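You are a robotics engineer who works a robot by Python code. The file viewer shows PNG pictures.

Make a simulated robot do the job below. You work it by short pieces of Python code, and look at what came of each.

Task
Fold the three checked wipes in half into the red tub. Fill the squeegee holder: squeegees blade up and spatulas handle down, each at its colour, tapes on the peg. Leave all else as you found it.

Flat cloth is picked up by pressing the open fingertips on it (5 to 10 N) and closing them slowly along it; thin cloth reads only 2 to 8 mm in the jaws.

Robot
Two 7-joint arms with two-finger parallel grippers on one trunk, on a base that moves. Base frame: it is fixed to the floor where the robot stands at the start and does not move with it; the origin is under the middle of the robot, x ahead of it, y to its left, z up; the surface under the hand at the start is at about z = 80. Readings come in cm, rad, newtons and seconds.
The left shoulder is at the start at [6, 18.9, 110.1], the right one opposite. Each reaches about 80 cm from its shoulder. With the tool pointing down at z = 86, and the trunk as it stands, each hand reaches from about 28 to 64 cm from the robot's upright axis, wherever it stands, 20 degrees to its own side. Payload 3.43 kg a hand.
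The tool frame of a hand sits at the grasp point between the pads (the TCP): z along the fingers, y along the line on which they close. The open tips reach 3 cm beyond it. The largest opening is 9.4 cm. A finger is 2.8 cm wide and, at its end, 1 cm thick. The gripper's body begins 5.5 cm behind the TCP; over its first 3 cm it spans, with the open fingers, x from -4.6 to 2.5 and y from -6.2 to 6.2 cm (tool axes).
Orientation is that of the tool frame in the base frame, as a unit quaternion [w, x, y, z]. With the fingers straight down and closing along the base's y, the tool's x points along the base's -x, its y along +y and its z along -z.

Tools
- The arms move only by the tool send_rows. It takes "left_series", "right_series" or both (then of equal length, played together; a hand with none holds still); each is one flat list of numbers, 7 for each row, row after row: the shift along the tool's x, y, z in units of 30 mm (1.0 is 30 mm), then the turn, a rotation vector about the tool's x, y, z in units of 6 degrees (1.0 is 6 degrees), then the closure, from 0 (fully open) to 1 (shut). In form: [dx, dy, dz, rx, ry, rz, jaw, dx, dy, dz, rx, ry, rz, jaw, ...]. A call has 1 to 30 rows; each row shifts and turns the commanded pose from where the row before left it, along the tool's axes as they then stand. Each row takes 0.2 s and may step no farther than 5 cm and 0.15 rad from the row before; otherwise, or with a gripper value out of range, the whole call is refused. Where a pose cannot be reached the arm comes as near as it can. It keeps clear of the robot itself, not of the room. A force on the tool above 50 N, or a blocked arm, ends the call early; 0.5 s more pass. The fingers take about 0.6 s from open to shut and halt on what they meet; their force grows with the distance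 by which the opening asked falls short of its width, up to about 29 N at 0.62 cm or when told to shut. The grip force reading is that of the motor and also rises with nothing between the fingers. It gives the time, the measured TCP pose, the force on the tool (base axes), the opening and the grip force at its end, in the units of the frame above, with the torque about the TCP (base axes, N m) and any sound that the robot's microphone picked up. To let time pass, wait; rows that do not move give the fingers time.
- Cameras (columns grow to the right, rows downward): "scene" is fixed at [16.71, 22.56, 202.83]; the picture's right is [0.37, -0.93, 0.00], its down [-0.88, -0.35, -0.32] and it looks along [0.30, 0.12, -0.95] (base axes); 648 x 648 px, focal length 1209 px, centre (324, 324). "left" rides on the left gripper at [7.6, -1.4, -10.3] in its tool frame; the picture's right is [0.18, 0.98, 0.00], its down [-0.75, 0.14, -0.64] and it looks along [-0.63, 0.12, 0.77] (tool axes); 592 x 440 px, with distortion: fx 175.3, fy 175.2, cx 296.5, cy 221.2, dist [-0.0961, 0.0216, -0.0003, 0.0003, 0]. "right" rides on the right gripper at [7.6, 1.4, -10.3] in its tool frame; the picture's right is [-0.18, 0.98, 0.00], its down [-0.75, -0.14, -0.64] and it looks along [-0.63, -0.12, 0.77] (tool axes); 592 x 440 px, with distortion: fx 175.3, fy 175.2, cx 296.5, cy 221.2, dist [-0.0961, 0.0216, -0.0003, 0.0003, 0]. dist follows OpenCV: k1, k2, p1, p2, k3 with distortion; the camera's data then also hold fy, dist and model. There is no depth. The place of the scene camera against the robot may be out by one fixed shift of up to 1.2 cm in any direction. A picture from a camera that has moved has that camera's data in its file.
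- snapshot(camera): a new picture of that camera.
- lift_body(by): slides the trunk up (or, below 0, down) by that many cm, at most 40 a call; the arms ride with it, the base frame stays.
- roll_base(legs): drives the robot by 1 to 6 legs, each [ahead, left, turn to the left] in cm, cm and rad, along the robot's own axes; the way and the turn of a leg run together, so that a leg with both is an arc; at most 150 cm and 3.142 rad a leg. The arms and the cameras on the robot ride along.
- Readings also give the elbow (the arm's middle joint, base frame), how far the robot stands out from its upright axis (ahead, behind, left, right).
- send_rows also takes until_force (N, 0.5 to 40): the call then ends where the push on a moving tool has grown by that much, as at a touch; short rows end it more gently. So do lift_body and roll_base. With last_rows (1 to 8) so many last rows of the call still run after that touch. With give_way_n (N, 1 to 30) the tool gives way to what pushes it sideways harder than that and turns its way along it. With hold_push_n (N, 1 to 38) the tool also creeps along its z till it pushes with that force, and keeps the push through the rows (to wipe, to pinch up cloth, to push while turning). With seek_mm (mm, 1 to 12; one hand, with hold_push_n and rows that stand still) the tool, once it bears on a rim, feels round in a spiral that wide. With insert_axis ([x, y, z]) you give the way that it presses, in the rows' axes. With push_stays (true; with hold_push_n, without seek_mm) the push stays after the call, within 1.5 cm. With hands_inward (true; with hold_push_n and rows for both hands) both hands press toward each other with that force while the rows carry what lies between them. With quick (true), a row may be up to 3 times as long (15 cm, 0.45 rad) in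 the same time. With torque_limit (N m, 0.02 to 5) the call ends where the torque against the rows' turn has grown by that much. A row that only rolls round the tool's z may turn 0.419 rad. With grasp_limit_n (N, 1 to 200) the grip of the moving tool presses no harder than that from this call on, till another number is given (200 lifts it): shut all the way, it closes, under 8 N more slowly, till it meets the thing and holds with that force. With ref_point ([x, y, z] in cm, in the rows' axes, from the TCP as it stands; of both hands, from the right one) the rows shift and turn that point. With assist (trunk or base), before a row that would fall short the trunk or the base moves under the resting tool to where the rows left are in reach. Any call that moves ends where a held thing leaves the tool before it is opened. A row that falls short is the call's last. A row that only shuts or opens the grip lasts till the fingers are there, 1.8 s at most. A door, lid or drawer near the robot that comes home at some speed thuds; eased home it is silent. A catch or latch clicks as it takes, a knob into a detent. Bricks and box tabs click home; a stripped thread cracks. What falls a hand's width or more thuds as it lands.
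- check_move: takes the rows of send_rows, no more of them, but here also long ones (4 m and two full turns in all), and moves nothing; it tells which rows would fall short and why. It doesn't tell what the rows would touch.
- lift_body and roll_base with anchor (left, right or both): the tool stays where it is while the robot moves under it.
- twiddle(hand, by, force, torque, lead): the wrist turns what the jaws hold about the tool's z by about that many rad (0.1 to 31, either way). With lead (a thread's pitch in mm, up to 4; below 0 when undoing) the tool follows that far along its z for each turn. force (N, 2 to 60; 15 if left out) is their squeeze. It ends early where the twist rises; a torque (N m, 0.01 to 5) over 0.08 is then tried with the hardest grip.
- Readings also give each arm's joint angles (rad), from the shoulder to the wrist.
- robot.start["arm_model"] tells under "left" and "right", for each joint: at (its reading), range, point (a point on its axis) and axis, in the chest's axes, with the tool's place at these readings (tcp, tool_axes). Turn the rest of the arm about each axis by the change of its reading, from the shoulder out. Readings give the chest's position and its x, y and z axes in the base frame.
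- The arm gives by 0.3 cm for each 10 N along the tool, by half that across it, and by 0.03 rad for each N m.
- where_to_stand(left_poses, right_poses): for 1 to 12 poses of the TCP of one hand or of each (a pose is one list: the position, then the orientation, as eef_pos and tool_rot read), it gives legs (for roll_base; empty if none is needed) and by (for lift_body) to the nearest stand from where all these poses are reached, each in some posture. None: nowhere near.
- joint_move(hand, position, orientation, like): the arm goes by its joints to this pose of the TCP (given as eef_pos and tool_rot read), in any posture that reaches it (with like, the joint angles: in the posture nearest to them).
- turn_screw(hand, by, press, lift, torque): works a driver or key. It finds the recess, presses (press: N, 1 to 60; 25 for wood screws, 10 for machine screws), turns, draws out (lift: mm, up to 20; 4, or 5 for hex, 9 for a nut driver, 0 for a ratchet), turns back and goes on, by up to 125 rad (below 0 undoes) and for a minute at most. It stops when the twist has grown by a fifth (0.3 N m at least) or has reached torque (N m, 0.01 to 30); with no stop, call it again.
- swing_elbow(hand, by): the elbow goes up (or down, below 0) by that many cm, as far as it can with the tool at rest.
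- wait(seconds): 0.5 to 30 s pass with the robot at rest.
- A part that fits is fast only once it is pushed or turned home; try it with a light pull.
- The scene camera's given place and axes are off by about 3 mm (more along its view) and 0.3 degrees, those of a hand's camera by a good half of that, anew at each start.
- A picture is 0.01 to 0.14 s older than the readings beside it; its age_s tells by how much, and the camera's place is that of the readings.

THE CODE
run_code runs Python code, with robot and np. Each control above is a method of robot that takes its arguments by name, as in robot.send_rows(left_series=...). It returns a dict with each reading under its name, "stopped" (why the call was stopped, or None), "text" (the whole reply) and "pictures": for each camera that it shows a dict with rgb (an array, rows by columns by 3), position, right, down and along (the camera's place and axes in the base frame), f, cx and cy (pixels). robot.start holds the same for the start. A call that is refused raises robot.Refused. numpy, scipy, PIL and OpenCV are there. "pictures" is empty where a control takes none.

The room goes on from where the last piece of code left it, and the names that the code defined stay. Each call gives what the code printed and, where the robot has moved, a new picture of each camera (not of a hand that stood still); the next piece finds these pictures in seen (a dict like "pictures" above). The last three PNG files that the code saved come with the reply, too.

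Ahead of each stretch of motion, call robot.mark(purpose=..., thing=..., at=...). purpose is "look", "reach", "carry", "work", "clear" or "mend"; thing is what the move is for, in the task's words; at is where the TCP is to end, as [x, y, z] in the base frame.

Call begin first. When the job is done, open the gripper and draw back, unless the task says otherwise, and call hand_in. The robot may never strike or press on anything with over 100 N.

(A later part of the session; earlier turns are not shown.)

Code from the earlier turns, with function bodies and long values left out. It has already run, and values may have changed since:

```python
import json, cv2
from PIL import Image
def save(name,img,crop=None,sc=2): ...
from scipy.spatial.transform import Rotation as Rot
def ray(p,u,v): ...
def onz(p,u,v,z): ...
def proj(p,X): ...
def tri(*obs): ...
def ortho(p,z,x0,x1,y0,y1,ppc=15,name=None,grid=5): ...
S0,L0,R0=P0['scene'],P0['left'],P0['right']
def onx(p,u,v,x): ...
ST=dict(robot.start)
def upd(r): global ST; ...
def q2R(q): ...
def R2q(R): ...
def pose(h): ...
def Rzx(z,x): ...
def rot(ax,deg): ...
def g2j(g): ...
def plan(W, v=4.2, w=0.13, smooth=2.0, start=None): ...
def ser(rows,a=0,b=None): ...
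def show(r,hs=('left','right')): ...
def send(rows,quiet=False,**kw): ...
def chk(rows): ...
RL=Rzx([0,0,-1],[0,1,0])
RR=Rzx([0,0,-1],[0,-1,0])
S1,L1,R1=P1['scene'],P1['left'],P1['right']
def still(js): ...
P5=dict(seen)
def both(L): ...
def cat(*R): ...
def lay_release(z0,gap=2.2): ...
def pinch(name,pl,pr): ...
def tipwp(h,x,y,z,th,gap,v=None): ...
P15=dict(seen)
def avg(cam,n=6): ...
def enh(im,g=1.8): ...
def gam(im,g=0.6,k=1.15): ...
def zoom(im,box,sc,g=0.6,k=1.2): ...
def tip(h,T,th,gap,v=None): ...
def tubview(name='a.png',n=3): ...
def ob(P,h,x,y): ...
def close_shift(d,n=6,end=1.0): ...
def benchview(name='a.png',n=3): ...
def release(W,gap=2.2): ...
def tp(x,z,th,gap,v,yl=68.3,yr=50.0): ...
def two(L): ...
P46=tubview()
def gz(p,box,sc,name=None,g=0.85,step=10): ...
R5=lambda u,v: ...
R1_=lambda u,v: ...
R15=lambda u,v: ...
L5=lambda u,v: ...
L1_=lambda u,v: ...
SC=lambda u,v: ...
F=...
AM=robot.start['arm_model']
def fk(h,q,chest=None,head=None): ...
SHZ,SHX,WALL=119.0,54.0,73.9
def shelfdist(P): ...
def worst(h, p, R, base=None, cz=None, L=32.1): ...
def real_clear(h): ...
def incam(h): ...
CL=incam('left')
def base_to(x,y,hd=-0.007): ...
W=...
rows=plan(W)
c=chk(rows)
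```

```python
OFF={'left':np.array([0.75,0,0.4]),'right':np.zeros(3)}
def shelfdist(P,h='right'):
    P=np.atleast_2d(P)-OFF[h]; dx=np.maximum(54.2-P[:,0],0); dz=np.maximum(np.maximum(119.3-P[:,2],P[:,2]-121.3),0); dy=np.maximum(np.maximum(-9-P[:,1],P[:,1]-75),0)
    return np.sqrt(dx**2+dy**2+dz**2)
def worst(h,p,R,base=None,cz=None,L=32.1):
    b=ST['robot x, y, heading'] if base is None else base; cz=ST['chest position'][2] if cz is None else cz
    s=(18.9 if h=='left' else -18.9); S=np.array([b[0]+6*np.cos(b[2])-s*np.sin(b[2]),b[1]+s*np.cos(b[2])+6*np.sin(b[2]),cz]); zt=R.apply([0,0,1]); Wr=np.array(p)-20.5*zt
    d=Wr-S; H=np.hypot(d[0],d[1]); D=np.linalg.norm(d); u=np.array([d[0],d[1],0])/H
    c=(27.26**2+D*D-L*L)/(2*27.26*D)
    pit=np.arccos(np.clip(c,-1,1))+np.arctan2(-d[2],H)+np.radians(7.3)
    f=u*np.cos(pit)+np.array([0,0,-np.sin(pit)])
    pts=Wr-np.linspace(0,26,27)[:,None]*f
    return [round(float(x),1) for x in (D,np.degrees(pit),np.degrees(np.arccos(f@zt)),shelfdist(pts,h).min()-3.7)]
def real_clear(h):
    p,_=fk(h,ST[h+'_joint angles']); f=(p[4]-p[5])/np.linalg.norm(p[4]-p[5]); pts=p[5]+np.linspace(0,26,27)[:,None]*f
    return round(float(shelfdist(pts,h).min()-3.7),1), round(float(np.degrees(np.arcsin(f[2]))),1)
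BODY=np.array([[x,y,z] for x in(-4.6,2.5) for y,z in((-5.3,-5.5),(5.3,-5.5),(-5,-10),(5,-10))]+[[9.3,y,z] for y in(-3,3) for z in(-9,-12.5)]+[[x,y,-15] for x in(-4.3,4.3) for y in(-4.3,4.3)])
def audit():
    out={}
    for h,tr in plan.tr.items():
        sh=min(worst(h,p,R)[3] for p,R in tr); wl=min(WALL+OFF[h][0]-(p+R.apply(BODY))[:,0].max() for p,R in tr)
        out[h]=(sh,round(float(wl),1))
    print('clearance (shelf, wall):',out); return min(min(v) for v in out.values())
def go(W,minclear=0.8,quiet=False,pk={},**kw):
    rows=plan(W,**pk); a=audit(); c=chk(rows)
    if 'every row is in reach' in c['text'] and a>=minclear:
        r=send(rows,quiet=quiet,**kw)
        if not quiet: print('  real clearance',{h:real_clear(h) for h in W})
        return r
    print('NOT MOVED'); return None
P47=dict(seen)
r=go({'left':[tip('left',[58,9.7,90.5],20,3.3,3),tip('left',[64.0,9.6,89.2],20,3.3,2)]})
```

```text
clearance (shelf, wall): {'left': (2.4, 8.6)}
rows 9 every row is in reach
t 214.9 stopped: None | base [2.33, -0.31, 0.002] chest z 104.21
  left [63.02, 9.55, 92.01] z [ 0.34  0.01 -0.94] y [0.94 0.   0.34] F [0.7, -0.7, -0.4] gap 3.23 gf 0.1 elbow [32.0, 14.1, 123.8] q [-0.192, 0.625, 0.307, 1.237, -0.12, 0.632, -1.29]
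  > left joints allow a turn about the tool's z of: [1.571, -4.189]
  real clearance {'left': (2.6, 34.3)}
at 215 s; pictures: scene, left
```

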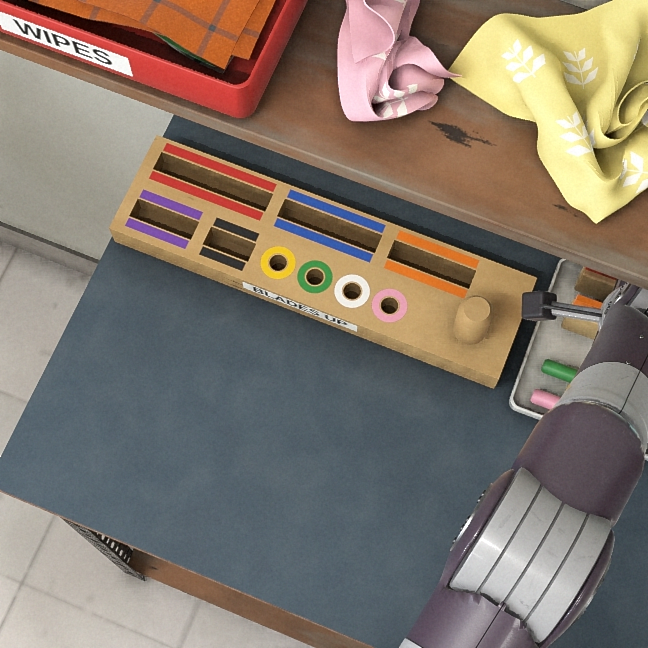

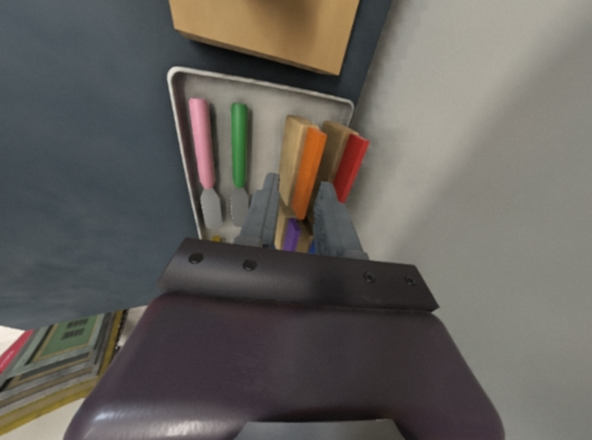

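```python
L48=avg('left',5)
def boxlines(x0,x1,y0,y1,z0,z1):
    c=[[x,y,z] for x in(x0,x1) for y in(y0,y1) for z in(z0,z1)]
    return [(c[i],c[j]) for i in range(8) for j in range(i+1,8) if bin(i^j).count('1')==1]
def overlay(p,box,sc,lines,name=None,g=0.8,col=(0,255,255)):
    im=gz(p,box,sc,None,g)
    for a,b in lines:
        uv=proj(p,np.linspace(a,b,14)); uv=(uv-[box[0],box[1]])*sc
        cv2.polylines(im,[np.round(uv*16).astype(np.int32)],False,col,1,cv2.LINE_AA,4)
    if name: Image.fromarray(im).save(name)
    return im
def sq(x,y0,y1,z0,t=1.8,h=4.7,bt=0.6,bh=2.0): return boxlines(x-t/2,x+t/2,y0,y1,z0,z0+h)+boxlines(x-bt/2,x+bt/2,y0,y1,z0+h,z0+h+bh)
ln=sq(65.6,5.2,13.9,80.8)+sq(70.2,1.2,13.9,80.8)
a=overlay(L48,(260,100,385,240),7,ln); b=gz(L48,(260,100,385,240),7)
Image.fromarray(np.hstack([a,b])).save('a.png')
overlay(P47['left'],(340,120,450,240),9,ln,'b.png')
gz(L48,(155,50,275,250),7,'c.png')
```

```text
at 215 s; pictures: a.png, b.png, c.png
```

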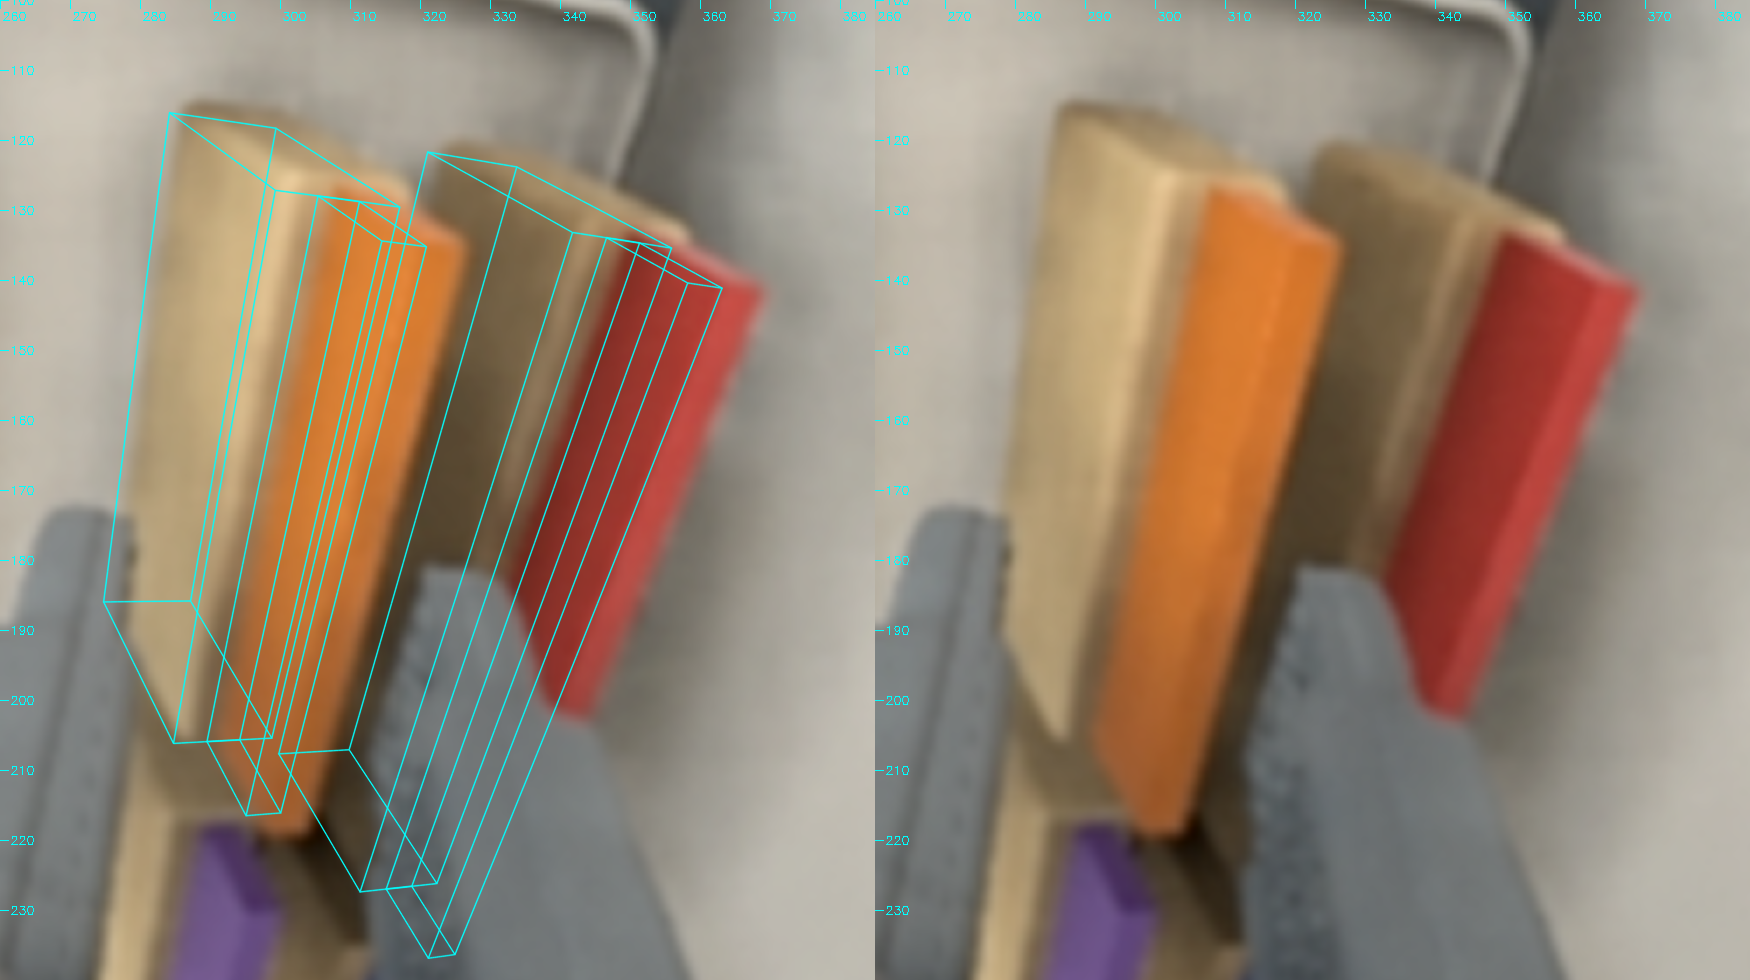

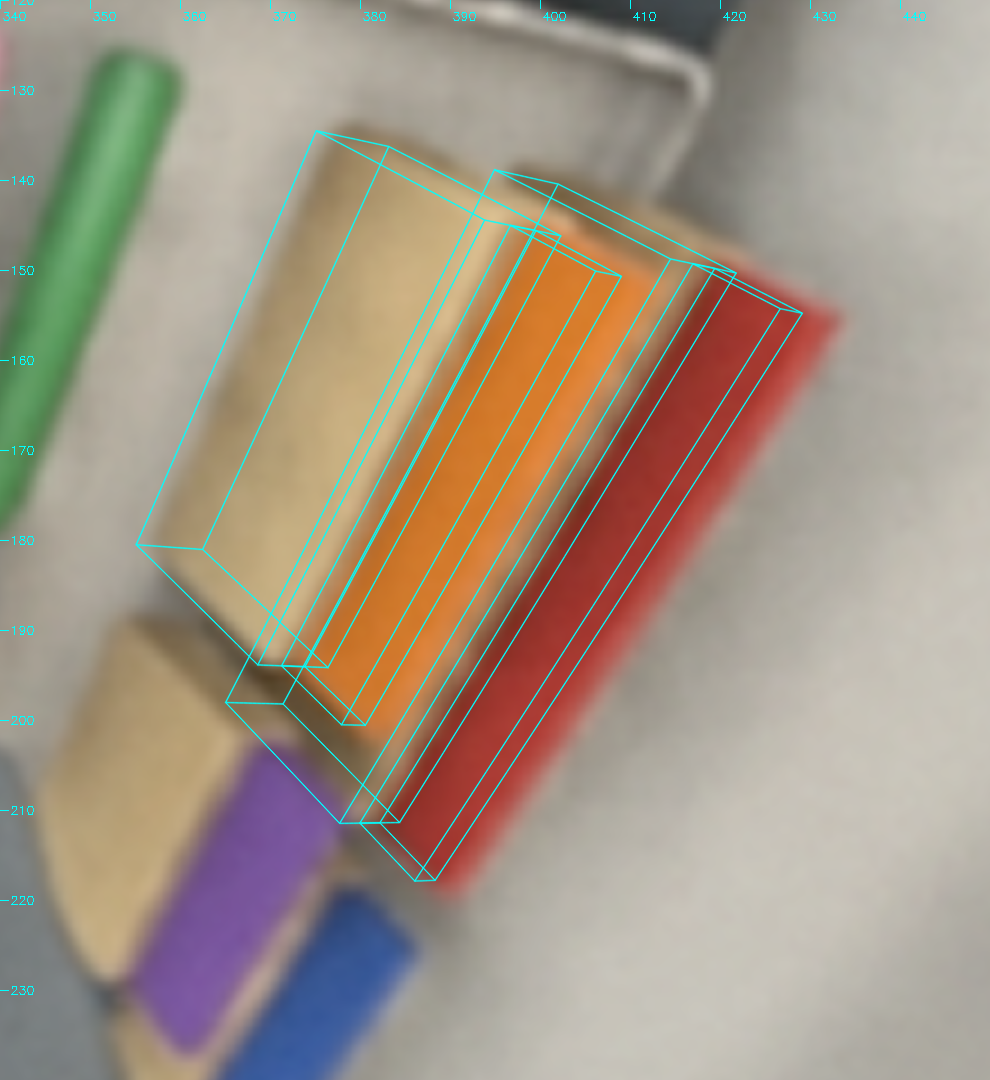

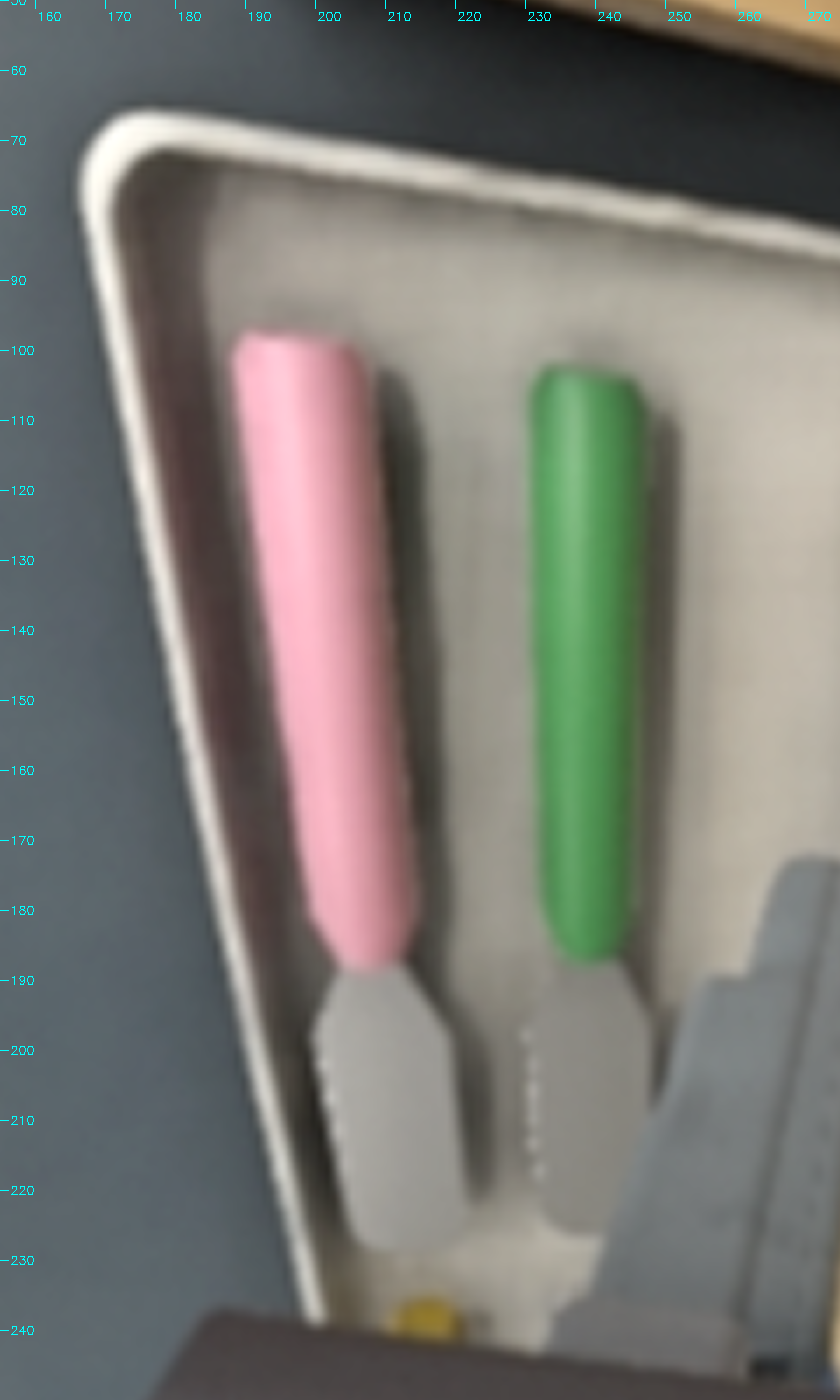

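```python
import inspect
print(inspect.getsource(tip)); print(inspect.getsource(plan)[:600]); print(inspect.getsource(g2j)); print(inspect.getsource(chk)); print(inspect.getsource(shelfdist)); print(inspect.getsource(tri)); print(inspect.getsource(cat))
print(OFF, WALL, BODY, RL.as_matrix(), RR.as_matrix())
S=avg('scene',4); L=avg('left',4)
save if False else None
Image.fromarray(S['rgb']).resize((1100,1100),Image.BICUBIC).save('s.png')
Image.fromarray(gam(L['rgb'],0.85,1.05)).resize((1184,880),Image.BICUBIC).save('l.png')
show(ST)
```

```text
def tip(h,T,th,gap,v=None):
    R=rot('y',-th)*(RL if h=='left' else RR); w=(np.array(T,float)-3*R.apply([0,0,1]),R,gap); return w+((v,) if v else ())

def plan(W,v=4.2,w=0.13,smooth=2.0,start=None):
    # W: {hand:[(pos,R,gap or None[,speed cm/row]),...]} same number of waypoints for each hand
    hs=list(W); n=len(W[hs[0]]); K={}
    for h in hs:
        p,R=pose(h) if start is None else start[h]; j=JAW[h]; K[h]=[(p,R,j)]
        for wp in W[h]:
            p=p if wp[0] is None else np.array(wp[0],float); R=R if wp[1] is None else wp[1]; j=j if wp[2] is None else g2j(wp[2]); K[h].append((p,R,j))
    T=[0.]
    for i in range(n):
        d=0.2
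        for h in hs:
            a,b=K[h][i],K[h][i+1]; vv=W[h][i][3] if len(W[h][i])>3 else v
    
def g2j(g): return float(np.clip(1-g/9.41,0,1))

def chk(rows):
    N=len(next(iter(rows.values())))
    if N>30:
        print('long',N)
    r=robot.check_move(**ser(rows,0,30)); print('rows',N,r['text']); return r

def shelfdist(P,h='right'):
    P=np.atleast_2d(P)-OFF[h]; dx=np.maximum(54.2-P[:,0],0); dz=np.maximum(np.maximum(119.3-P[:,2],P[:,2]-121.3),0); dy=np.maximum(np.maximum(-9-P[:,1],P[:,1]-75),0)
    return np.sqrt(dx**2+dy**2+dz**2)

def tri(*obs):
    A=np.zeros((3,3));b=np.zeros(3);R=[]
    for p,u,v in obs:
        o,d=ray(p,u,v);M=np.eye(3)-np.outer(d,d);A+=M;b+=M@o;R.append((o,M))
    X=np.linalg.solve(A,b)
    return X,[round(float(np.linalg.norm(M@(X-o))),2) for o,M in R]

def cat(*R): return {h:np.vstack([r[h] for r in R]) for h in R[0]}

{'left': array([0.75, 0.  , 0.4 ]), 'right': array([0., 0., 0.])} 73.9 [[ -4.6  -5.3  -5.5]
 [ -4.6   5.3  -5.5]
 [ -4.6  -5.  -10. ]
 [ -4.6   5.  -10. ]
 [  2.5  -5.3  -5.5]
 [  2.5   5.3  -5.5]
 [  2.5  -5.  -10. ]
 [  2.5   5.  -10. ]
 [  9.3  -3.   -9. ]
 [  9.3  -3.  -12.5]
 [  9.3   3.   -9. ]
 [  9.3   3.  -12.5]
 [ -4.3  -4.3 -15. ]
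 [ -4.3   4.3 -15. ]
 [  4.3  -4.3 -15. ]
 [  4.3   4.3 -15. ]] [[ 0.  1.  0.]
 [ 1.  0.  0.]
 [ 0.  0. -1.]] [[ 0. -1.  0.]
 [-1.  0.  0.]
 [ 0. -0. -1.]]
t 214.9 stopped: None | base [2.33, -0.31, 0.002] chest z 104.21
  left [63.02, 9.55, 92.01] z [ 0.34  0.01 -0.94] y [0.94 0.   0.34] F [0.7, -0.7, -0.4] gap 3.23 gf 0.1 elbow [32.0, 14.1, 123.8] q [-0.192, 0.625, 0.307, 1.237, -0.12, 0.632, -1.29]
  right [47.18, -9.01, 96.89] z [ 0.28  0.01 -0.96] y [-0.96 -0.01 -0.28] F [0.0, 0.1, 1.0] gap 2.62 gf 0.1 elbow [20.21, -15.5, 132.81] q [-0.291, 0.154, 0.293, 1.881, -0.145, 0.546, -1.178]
at 215 s; pictures: s.png, l.png
```

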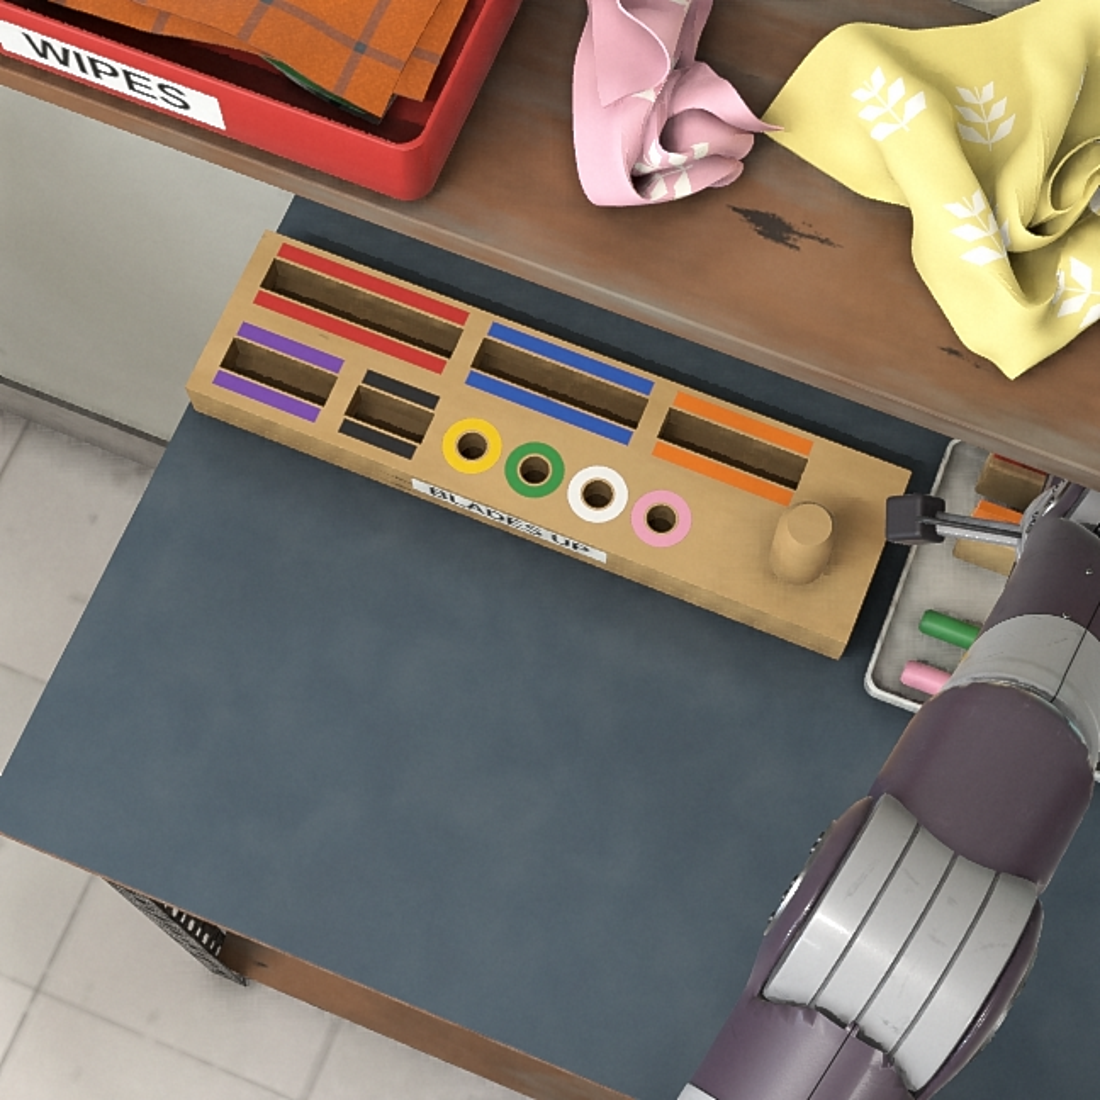

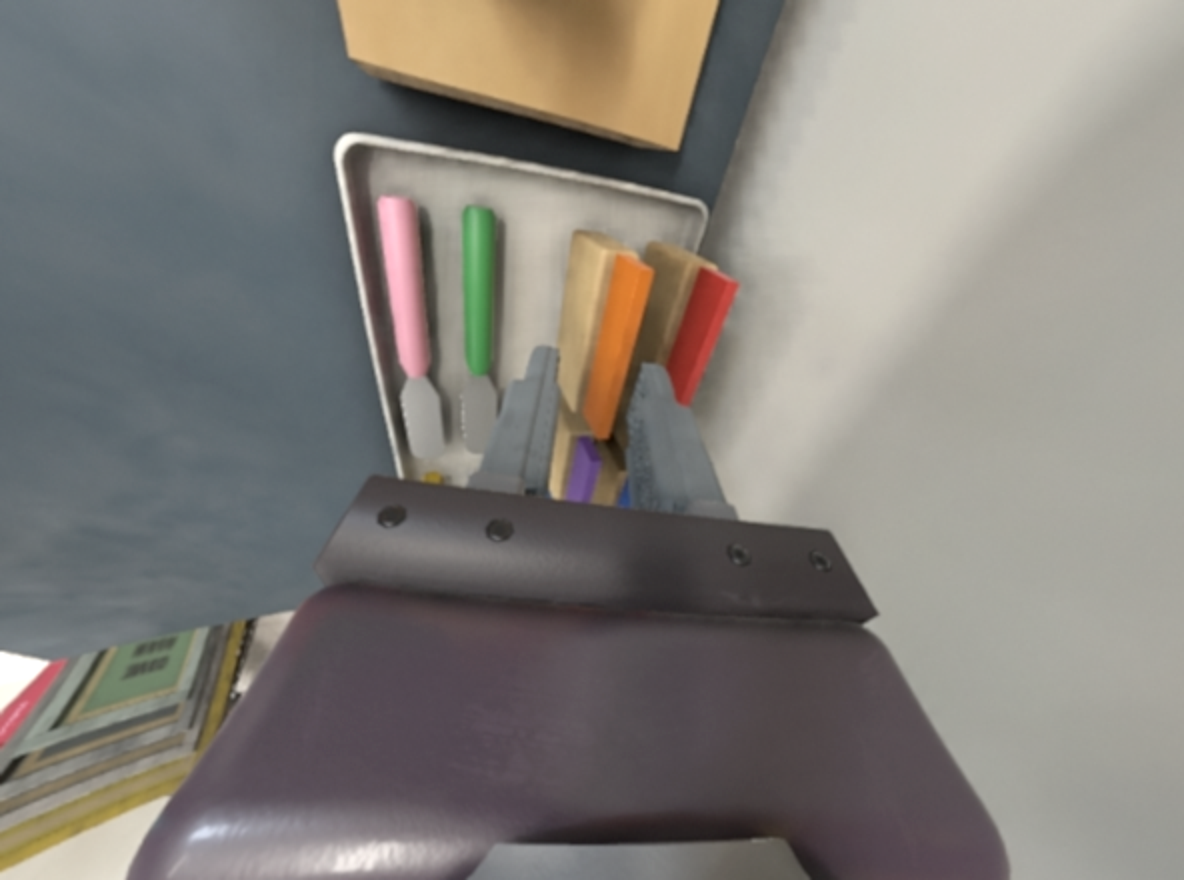

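```python
L49=L
ln=sq(65.8,5.1,14.1,80.8,h=4.9,bh=2.2)+sq(70.4,1.1,14.1,80.8,h=4.9,bh=2.2)
a=overlay(L,(260,100,390,260),7,ln,None); b=gz(L,(260,100,390,260),7,None,0.8)
Image.fromarray(np.hstack([a,b])).save('o.png')
```

```text
at 215 s; pictures: o.png
```

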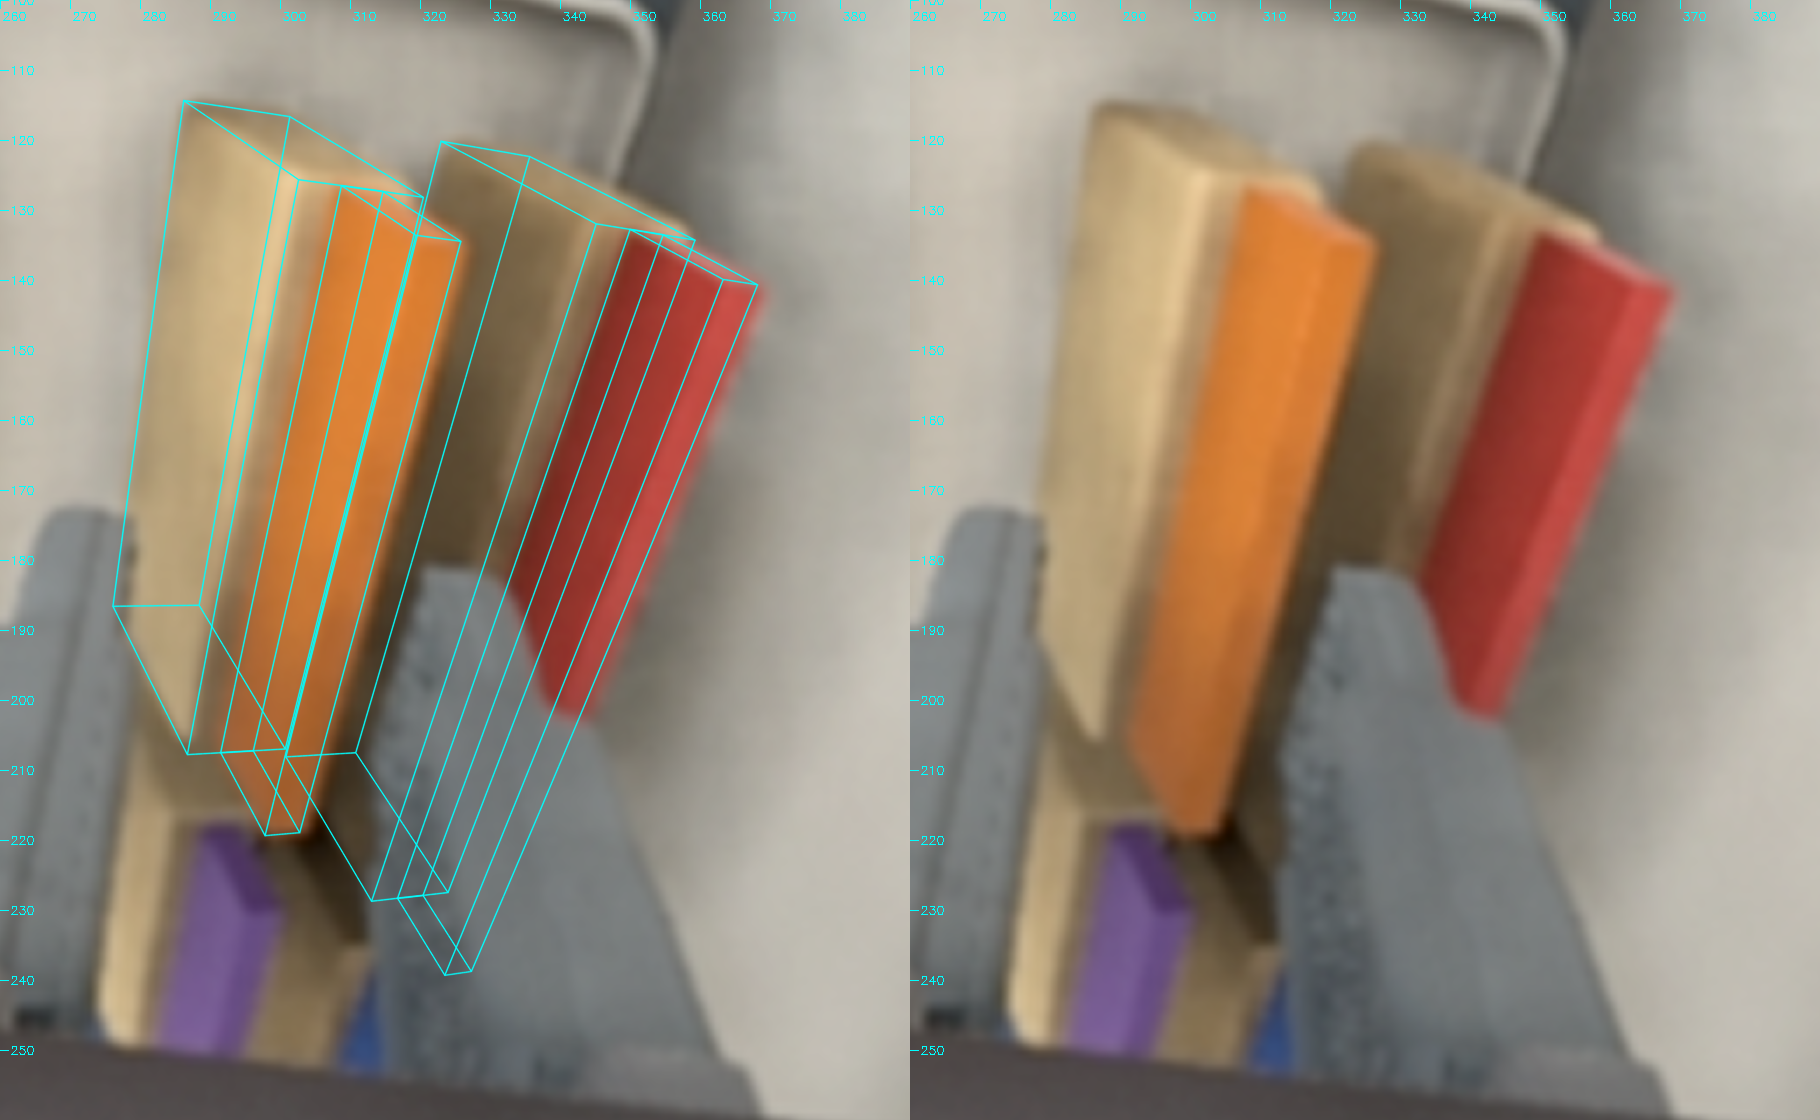

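```python
for th in (8,10,12,15,18):
    p,R,_=tip('left',[66.1,9.6,83.5],th,3.2); p2,R2,_=tip('left',[66.1,9.6,88.5],th,3.2); p3,R3,_=tip('left',[65.4,29.7,85.0],th,3.2);p4,R4,_=tip('left',[65.4,29.7,88.5],th,3.2)
    print(th,worst('left',p,R),worst('left',p2,R2),worst('left',p3,R3),worst('left',p4,R4))
print(real_clear('left'))
p,R=pose('left')
ln=[]
for s in(-1,1):
    for (a,b) in boxlines(-0.7,0.7,s*1.615,s*2.615,0,3): ln.append((p+R.apply(a),p+R.apply(b)))
overlay(L,(240,150,380,270),7,ln,'o.png');
```

```text
8 [55.3, 27.8, 54.4, 4.0] [55.8, 21.3, 60.9, 0.8] [55.1, 26.8, 55.4, 3.2] [55.5, 22.1, 60.0, 0.9]
10 [54.5, 30.1, 50.0, 4.0] [55.0, 23.7, 56.5, 0.8] [54.3, 29.1, 51.2, 3.2] [54.7, 24.4, 55.8, 0.9]
12 [53.7, 32.3, 45.9, 4.1] [54.2, 25.9, 52.3, 0.9] [53.5, 31.2, 47.1, 3.3] [53.9, 26.6, 51.7, 1.1]
15 [52.5, 35.4, 39.9, 4.3] [53.0, 29.0, 46.2, 1.2] [52.3, 34.2, 41.2, 3.7] [52.7, 29.6, 45.8, 1.5]
18 [51.4, 38.4, 34.0, 4.7] [51.8, 32.0, 40.4, 1.7] [51.2, 37.1, 35.5, 4.1] [51.5, 32.5, 40.0, 2.0]
(2.6, 34.3)
at 215 s; pictures: o.png
```

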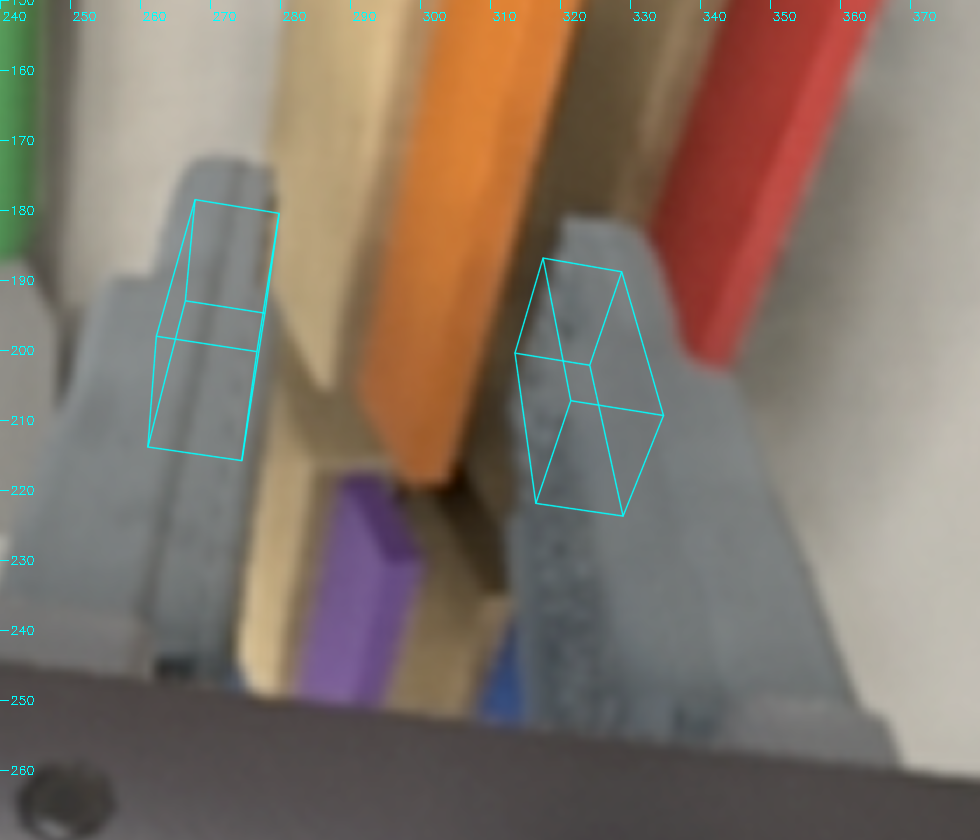

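```python
robot.mark(purpose='reach',thing='orange squeegee',at=[65.4,9.6,86.7])
W={'left':[tip('left',[65.5,9.62,87.8],17,3.23,2.0),tip('left',[65.85,9.62,85.5],14,3.23,1.5),tip('left',[66.05,9.62,83.8],12,3.23,1.2)]}
r=go(W,until_force=6)
if r and not r['stopped']:
    L50=avg('left',3)
    gz(L50,(220,40,420,270),4.5,'o.png')
```

```text
clearance (shelf, wall): {'left': (2.2, 5.2)}
rows 7 every row is in reach
t 217.7 stopped: None | base [2.33, -0.31, 0.002] chest z 104.21
  left [65.48, 9.58, 86.73] z [ 0.21 -0.01 -0.98] y [ 0.98 -0.    0.21] F [0.7, -0.3, -0.1] gap 3.23 gf 0.1 elbow [36.29, 13.99, 117.71] q [-0.169, 0.913, 0.209, 0.983, -0.038, 0.827, -1.382]
  > left joints allow a turn about the tool's z of: [1.571, -4.363]
  real clearance {'left': (4.1, 30.7)}
at 218 s; pictures: scene, left, o.png
```

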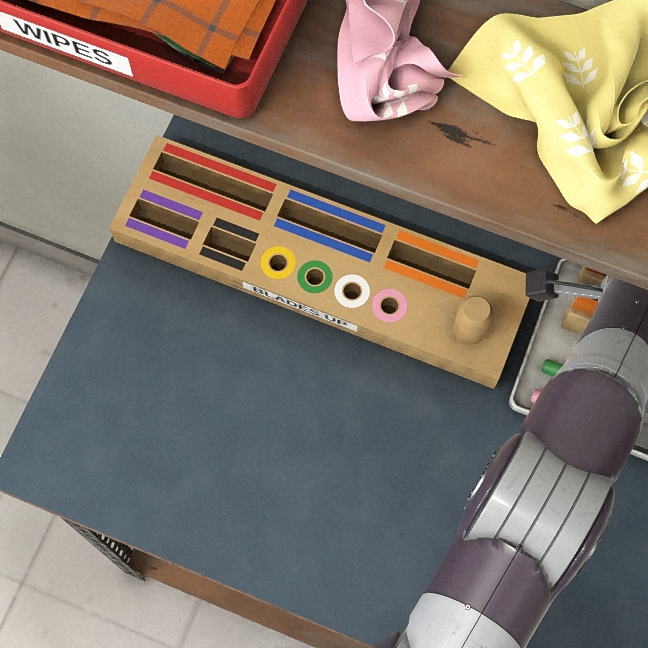

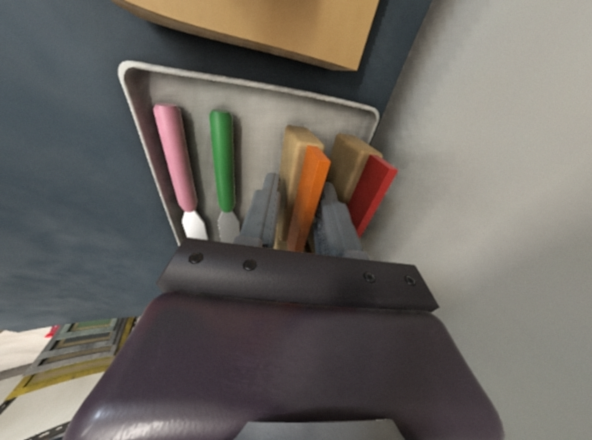

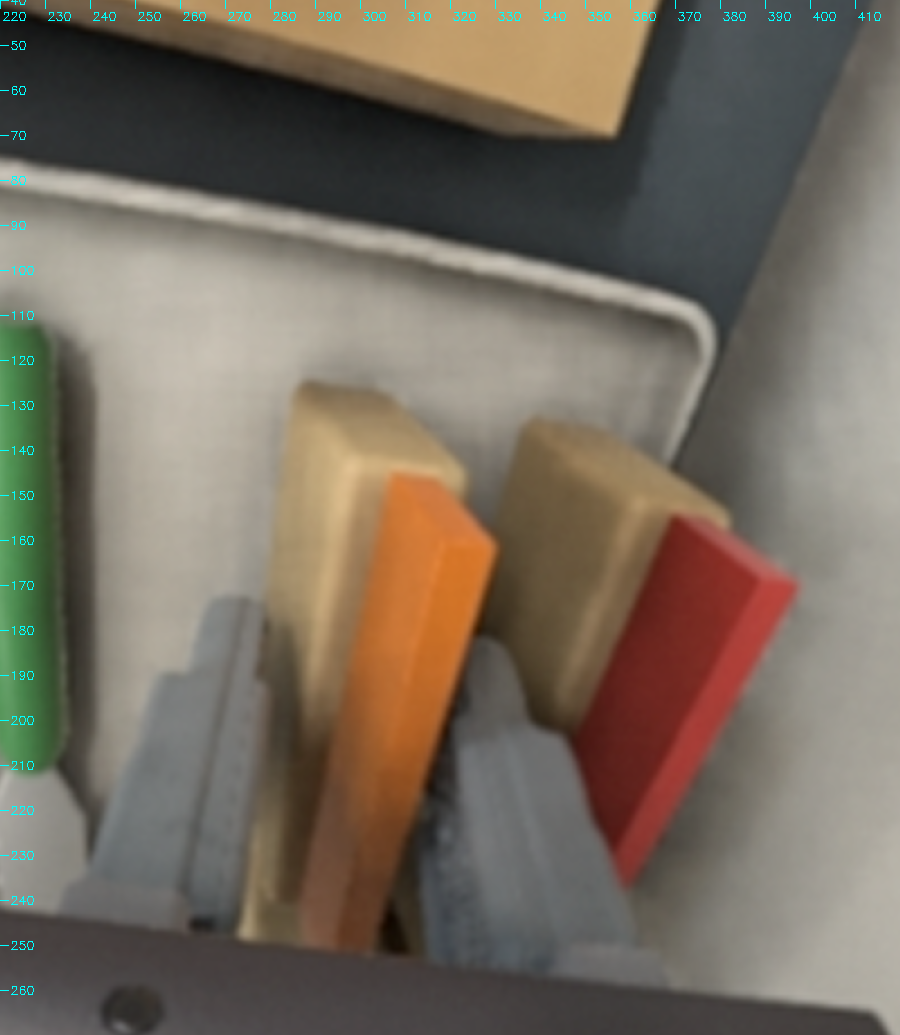

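```python
# grasp limit may still be set from the cloth work: lift it
rows=close_shift({'left':[-0.35,0,0.1]},n=3,end=1.0)
r=send(rows,grasp_limit_n=200)
L51=avg('left',3)
gz(L51,(220,40,420,270),4.5,'o.png');
```

```text
t 218.8 stopped: None | base [2.33, -0.31, 0.002] chest z 104.21
  left [65.04, 9.6, 86.86] z [ 0.21 -0.01 -0.98] y [ 0.98 -0.    0.21] F [0.6, -0.3, -0.5] gap 1.92 gf 29.1 elbow [35.98, 13.98, 118.19] q [-0.169, 0.89, 0.222, 1.007, -0.038, 0.815, -1.381]
  > left joints allow a turn about the tool's z of: [1.571, -4.363]
at 219 s; pictures: scene, left, o.png
```

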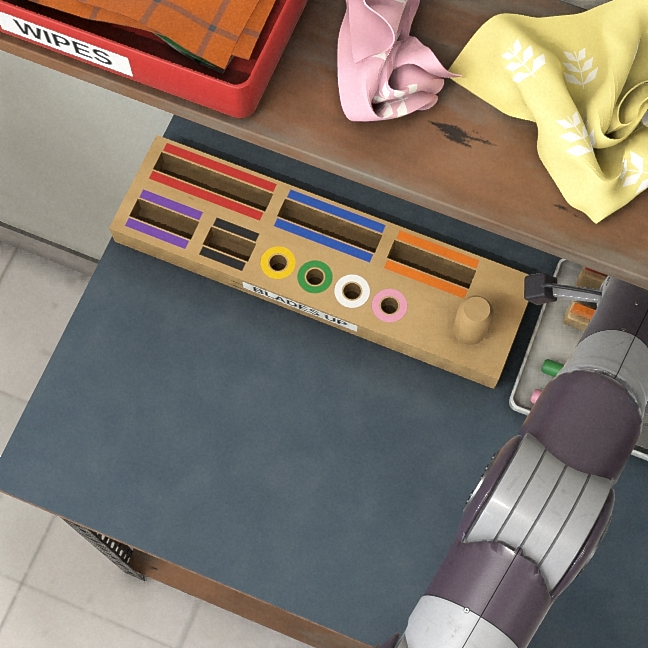

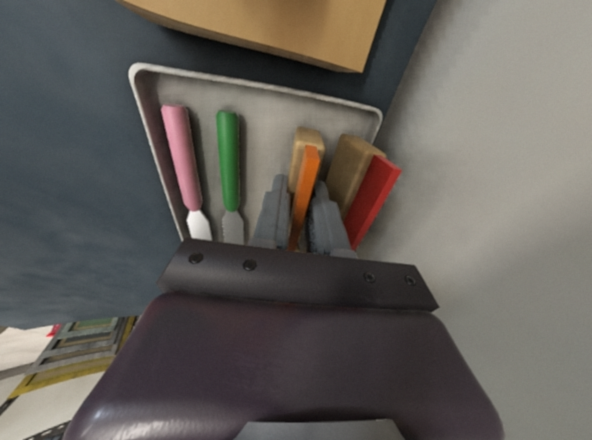

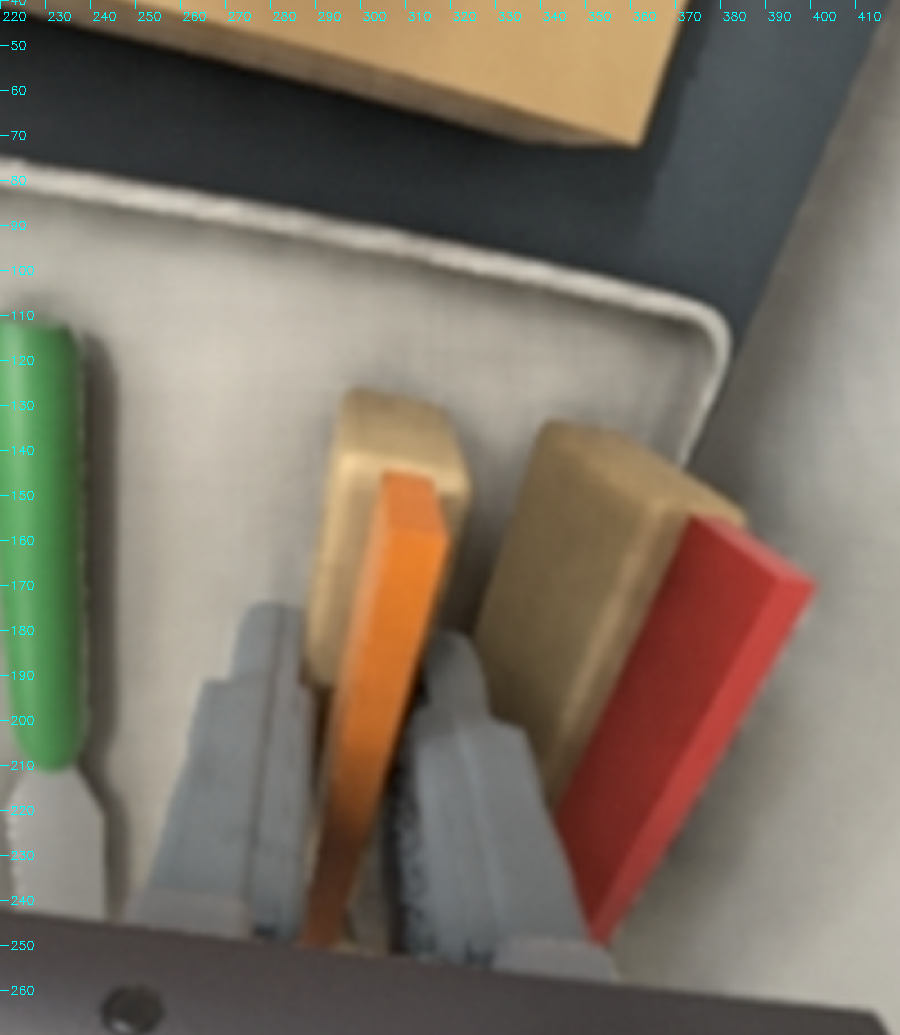

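```python
def heldlines(h,xa,xb,zb,t=2.0,hh=4.9,bh=2.2,bt=0.6,yo=0,p=None,R=None):
    if p is None: p,R=pose(h)
    ls=boxlines(xa,xb,yo-t/2,yo+t/2,zb-hh,zb)+boxlines(xa,xb,yo-bt/2,yo+bt/2,zb-hh-bh,zb-hh)
    return [(p+R.apply(a),p+R.apply(b)) for a,b in ls]
a=overlay(L51,(270,110,410,260),6,heldlines('left',-4.45,4.5,5.95)+sq(70.4,1.1,14.1,80.8,t=2.0,h=4.9,bh=2.2),None)
b=overlay(L50,(270,110,410,260),6,sq(65.8,5.15,14.1,80.8,t=2.0,h=4.9,bh=2.2)+sq(70.4,1.1,14.1,80.8,t=2.0,h=4.9,bh=2.2),None)
Image.fromarray(np.hstack([a,b])).save('o.png')
ortho(S,83.8,54,70,17,64,30,'h.png',grid=2);
```

```text
at 219 s; pictures: o.png, h.png
```

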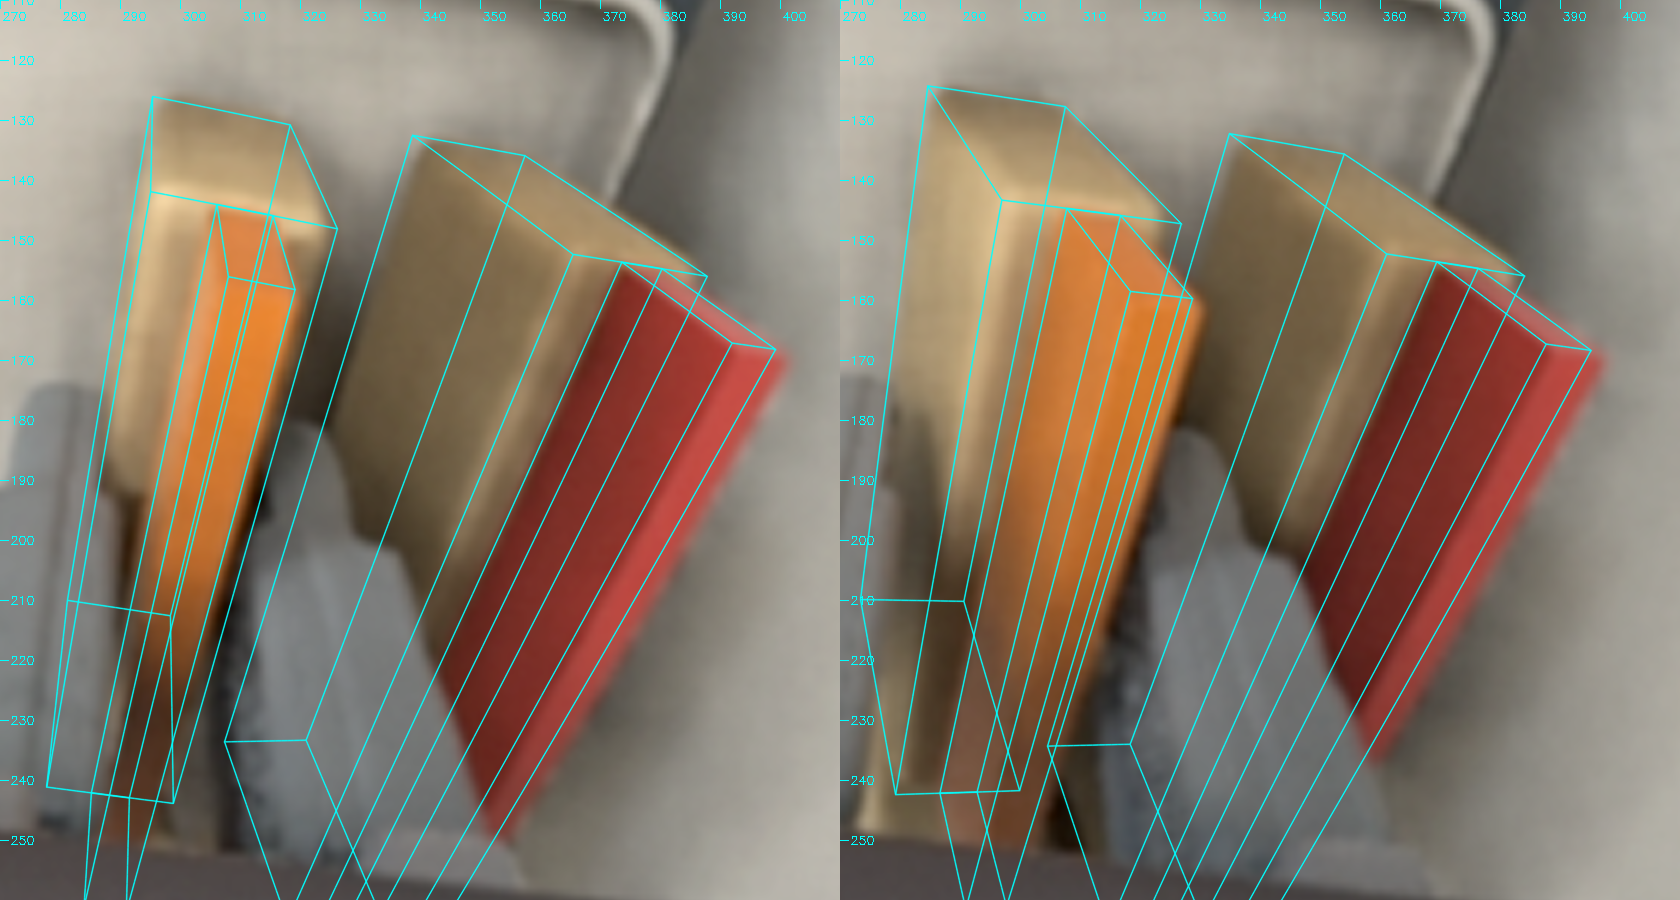

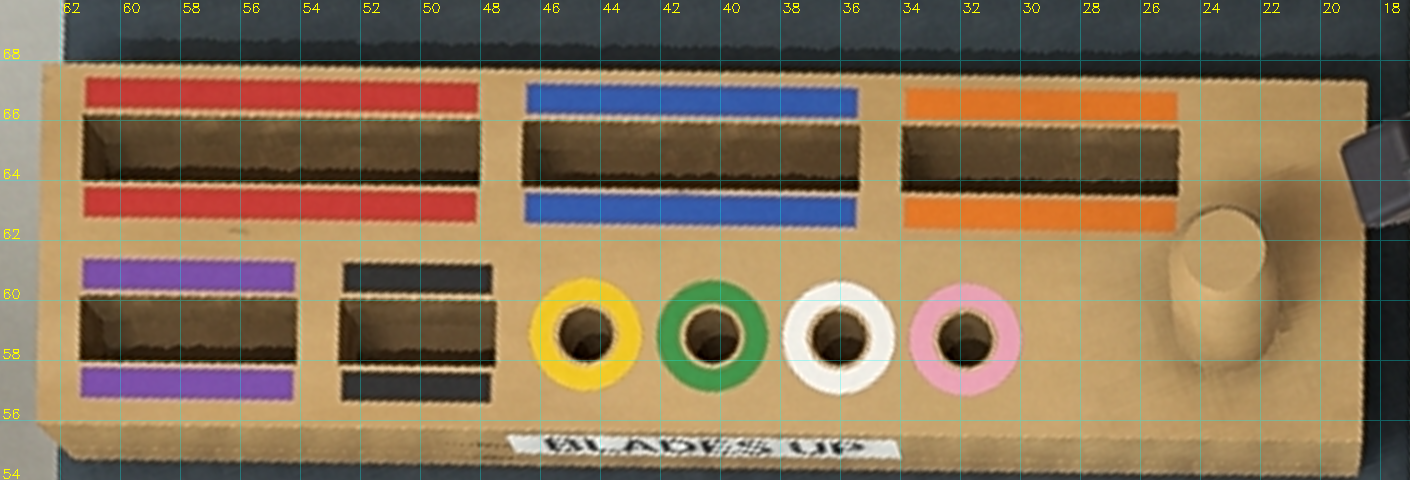

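```python
a=ortho(S0,83.8,54,70,17,64,30,None,grid=2); b=ortho(S,83.8,54,70,17,64,30,None,grid=2)
Image.fromarray(np.vstack([a,b])).save('h.png')
for k in('position','right','down','along','f','cx','cy'): print(k,S0[k],S[k])
```

```text
position [ 16.71  22.56 202.83] [ 16.71  22.56 202.83]
right [ 0.37 -0.93  0.  ] [ 0.37 -0.93  0.  ]
down [-0.88 -0.35 -0.32] [-0.88 -0.35 -0.32]
along [ 0.3   0.12 -0.95] [ 0.3   0.12 -0.95]
f 1209.2 1209.2
cx 324.0 324.0
cy 324.0 324.0
at 219 s; pictures: h.png
```

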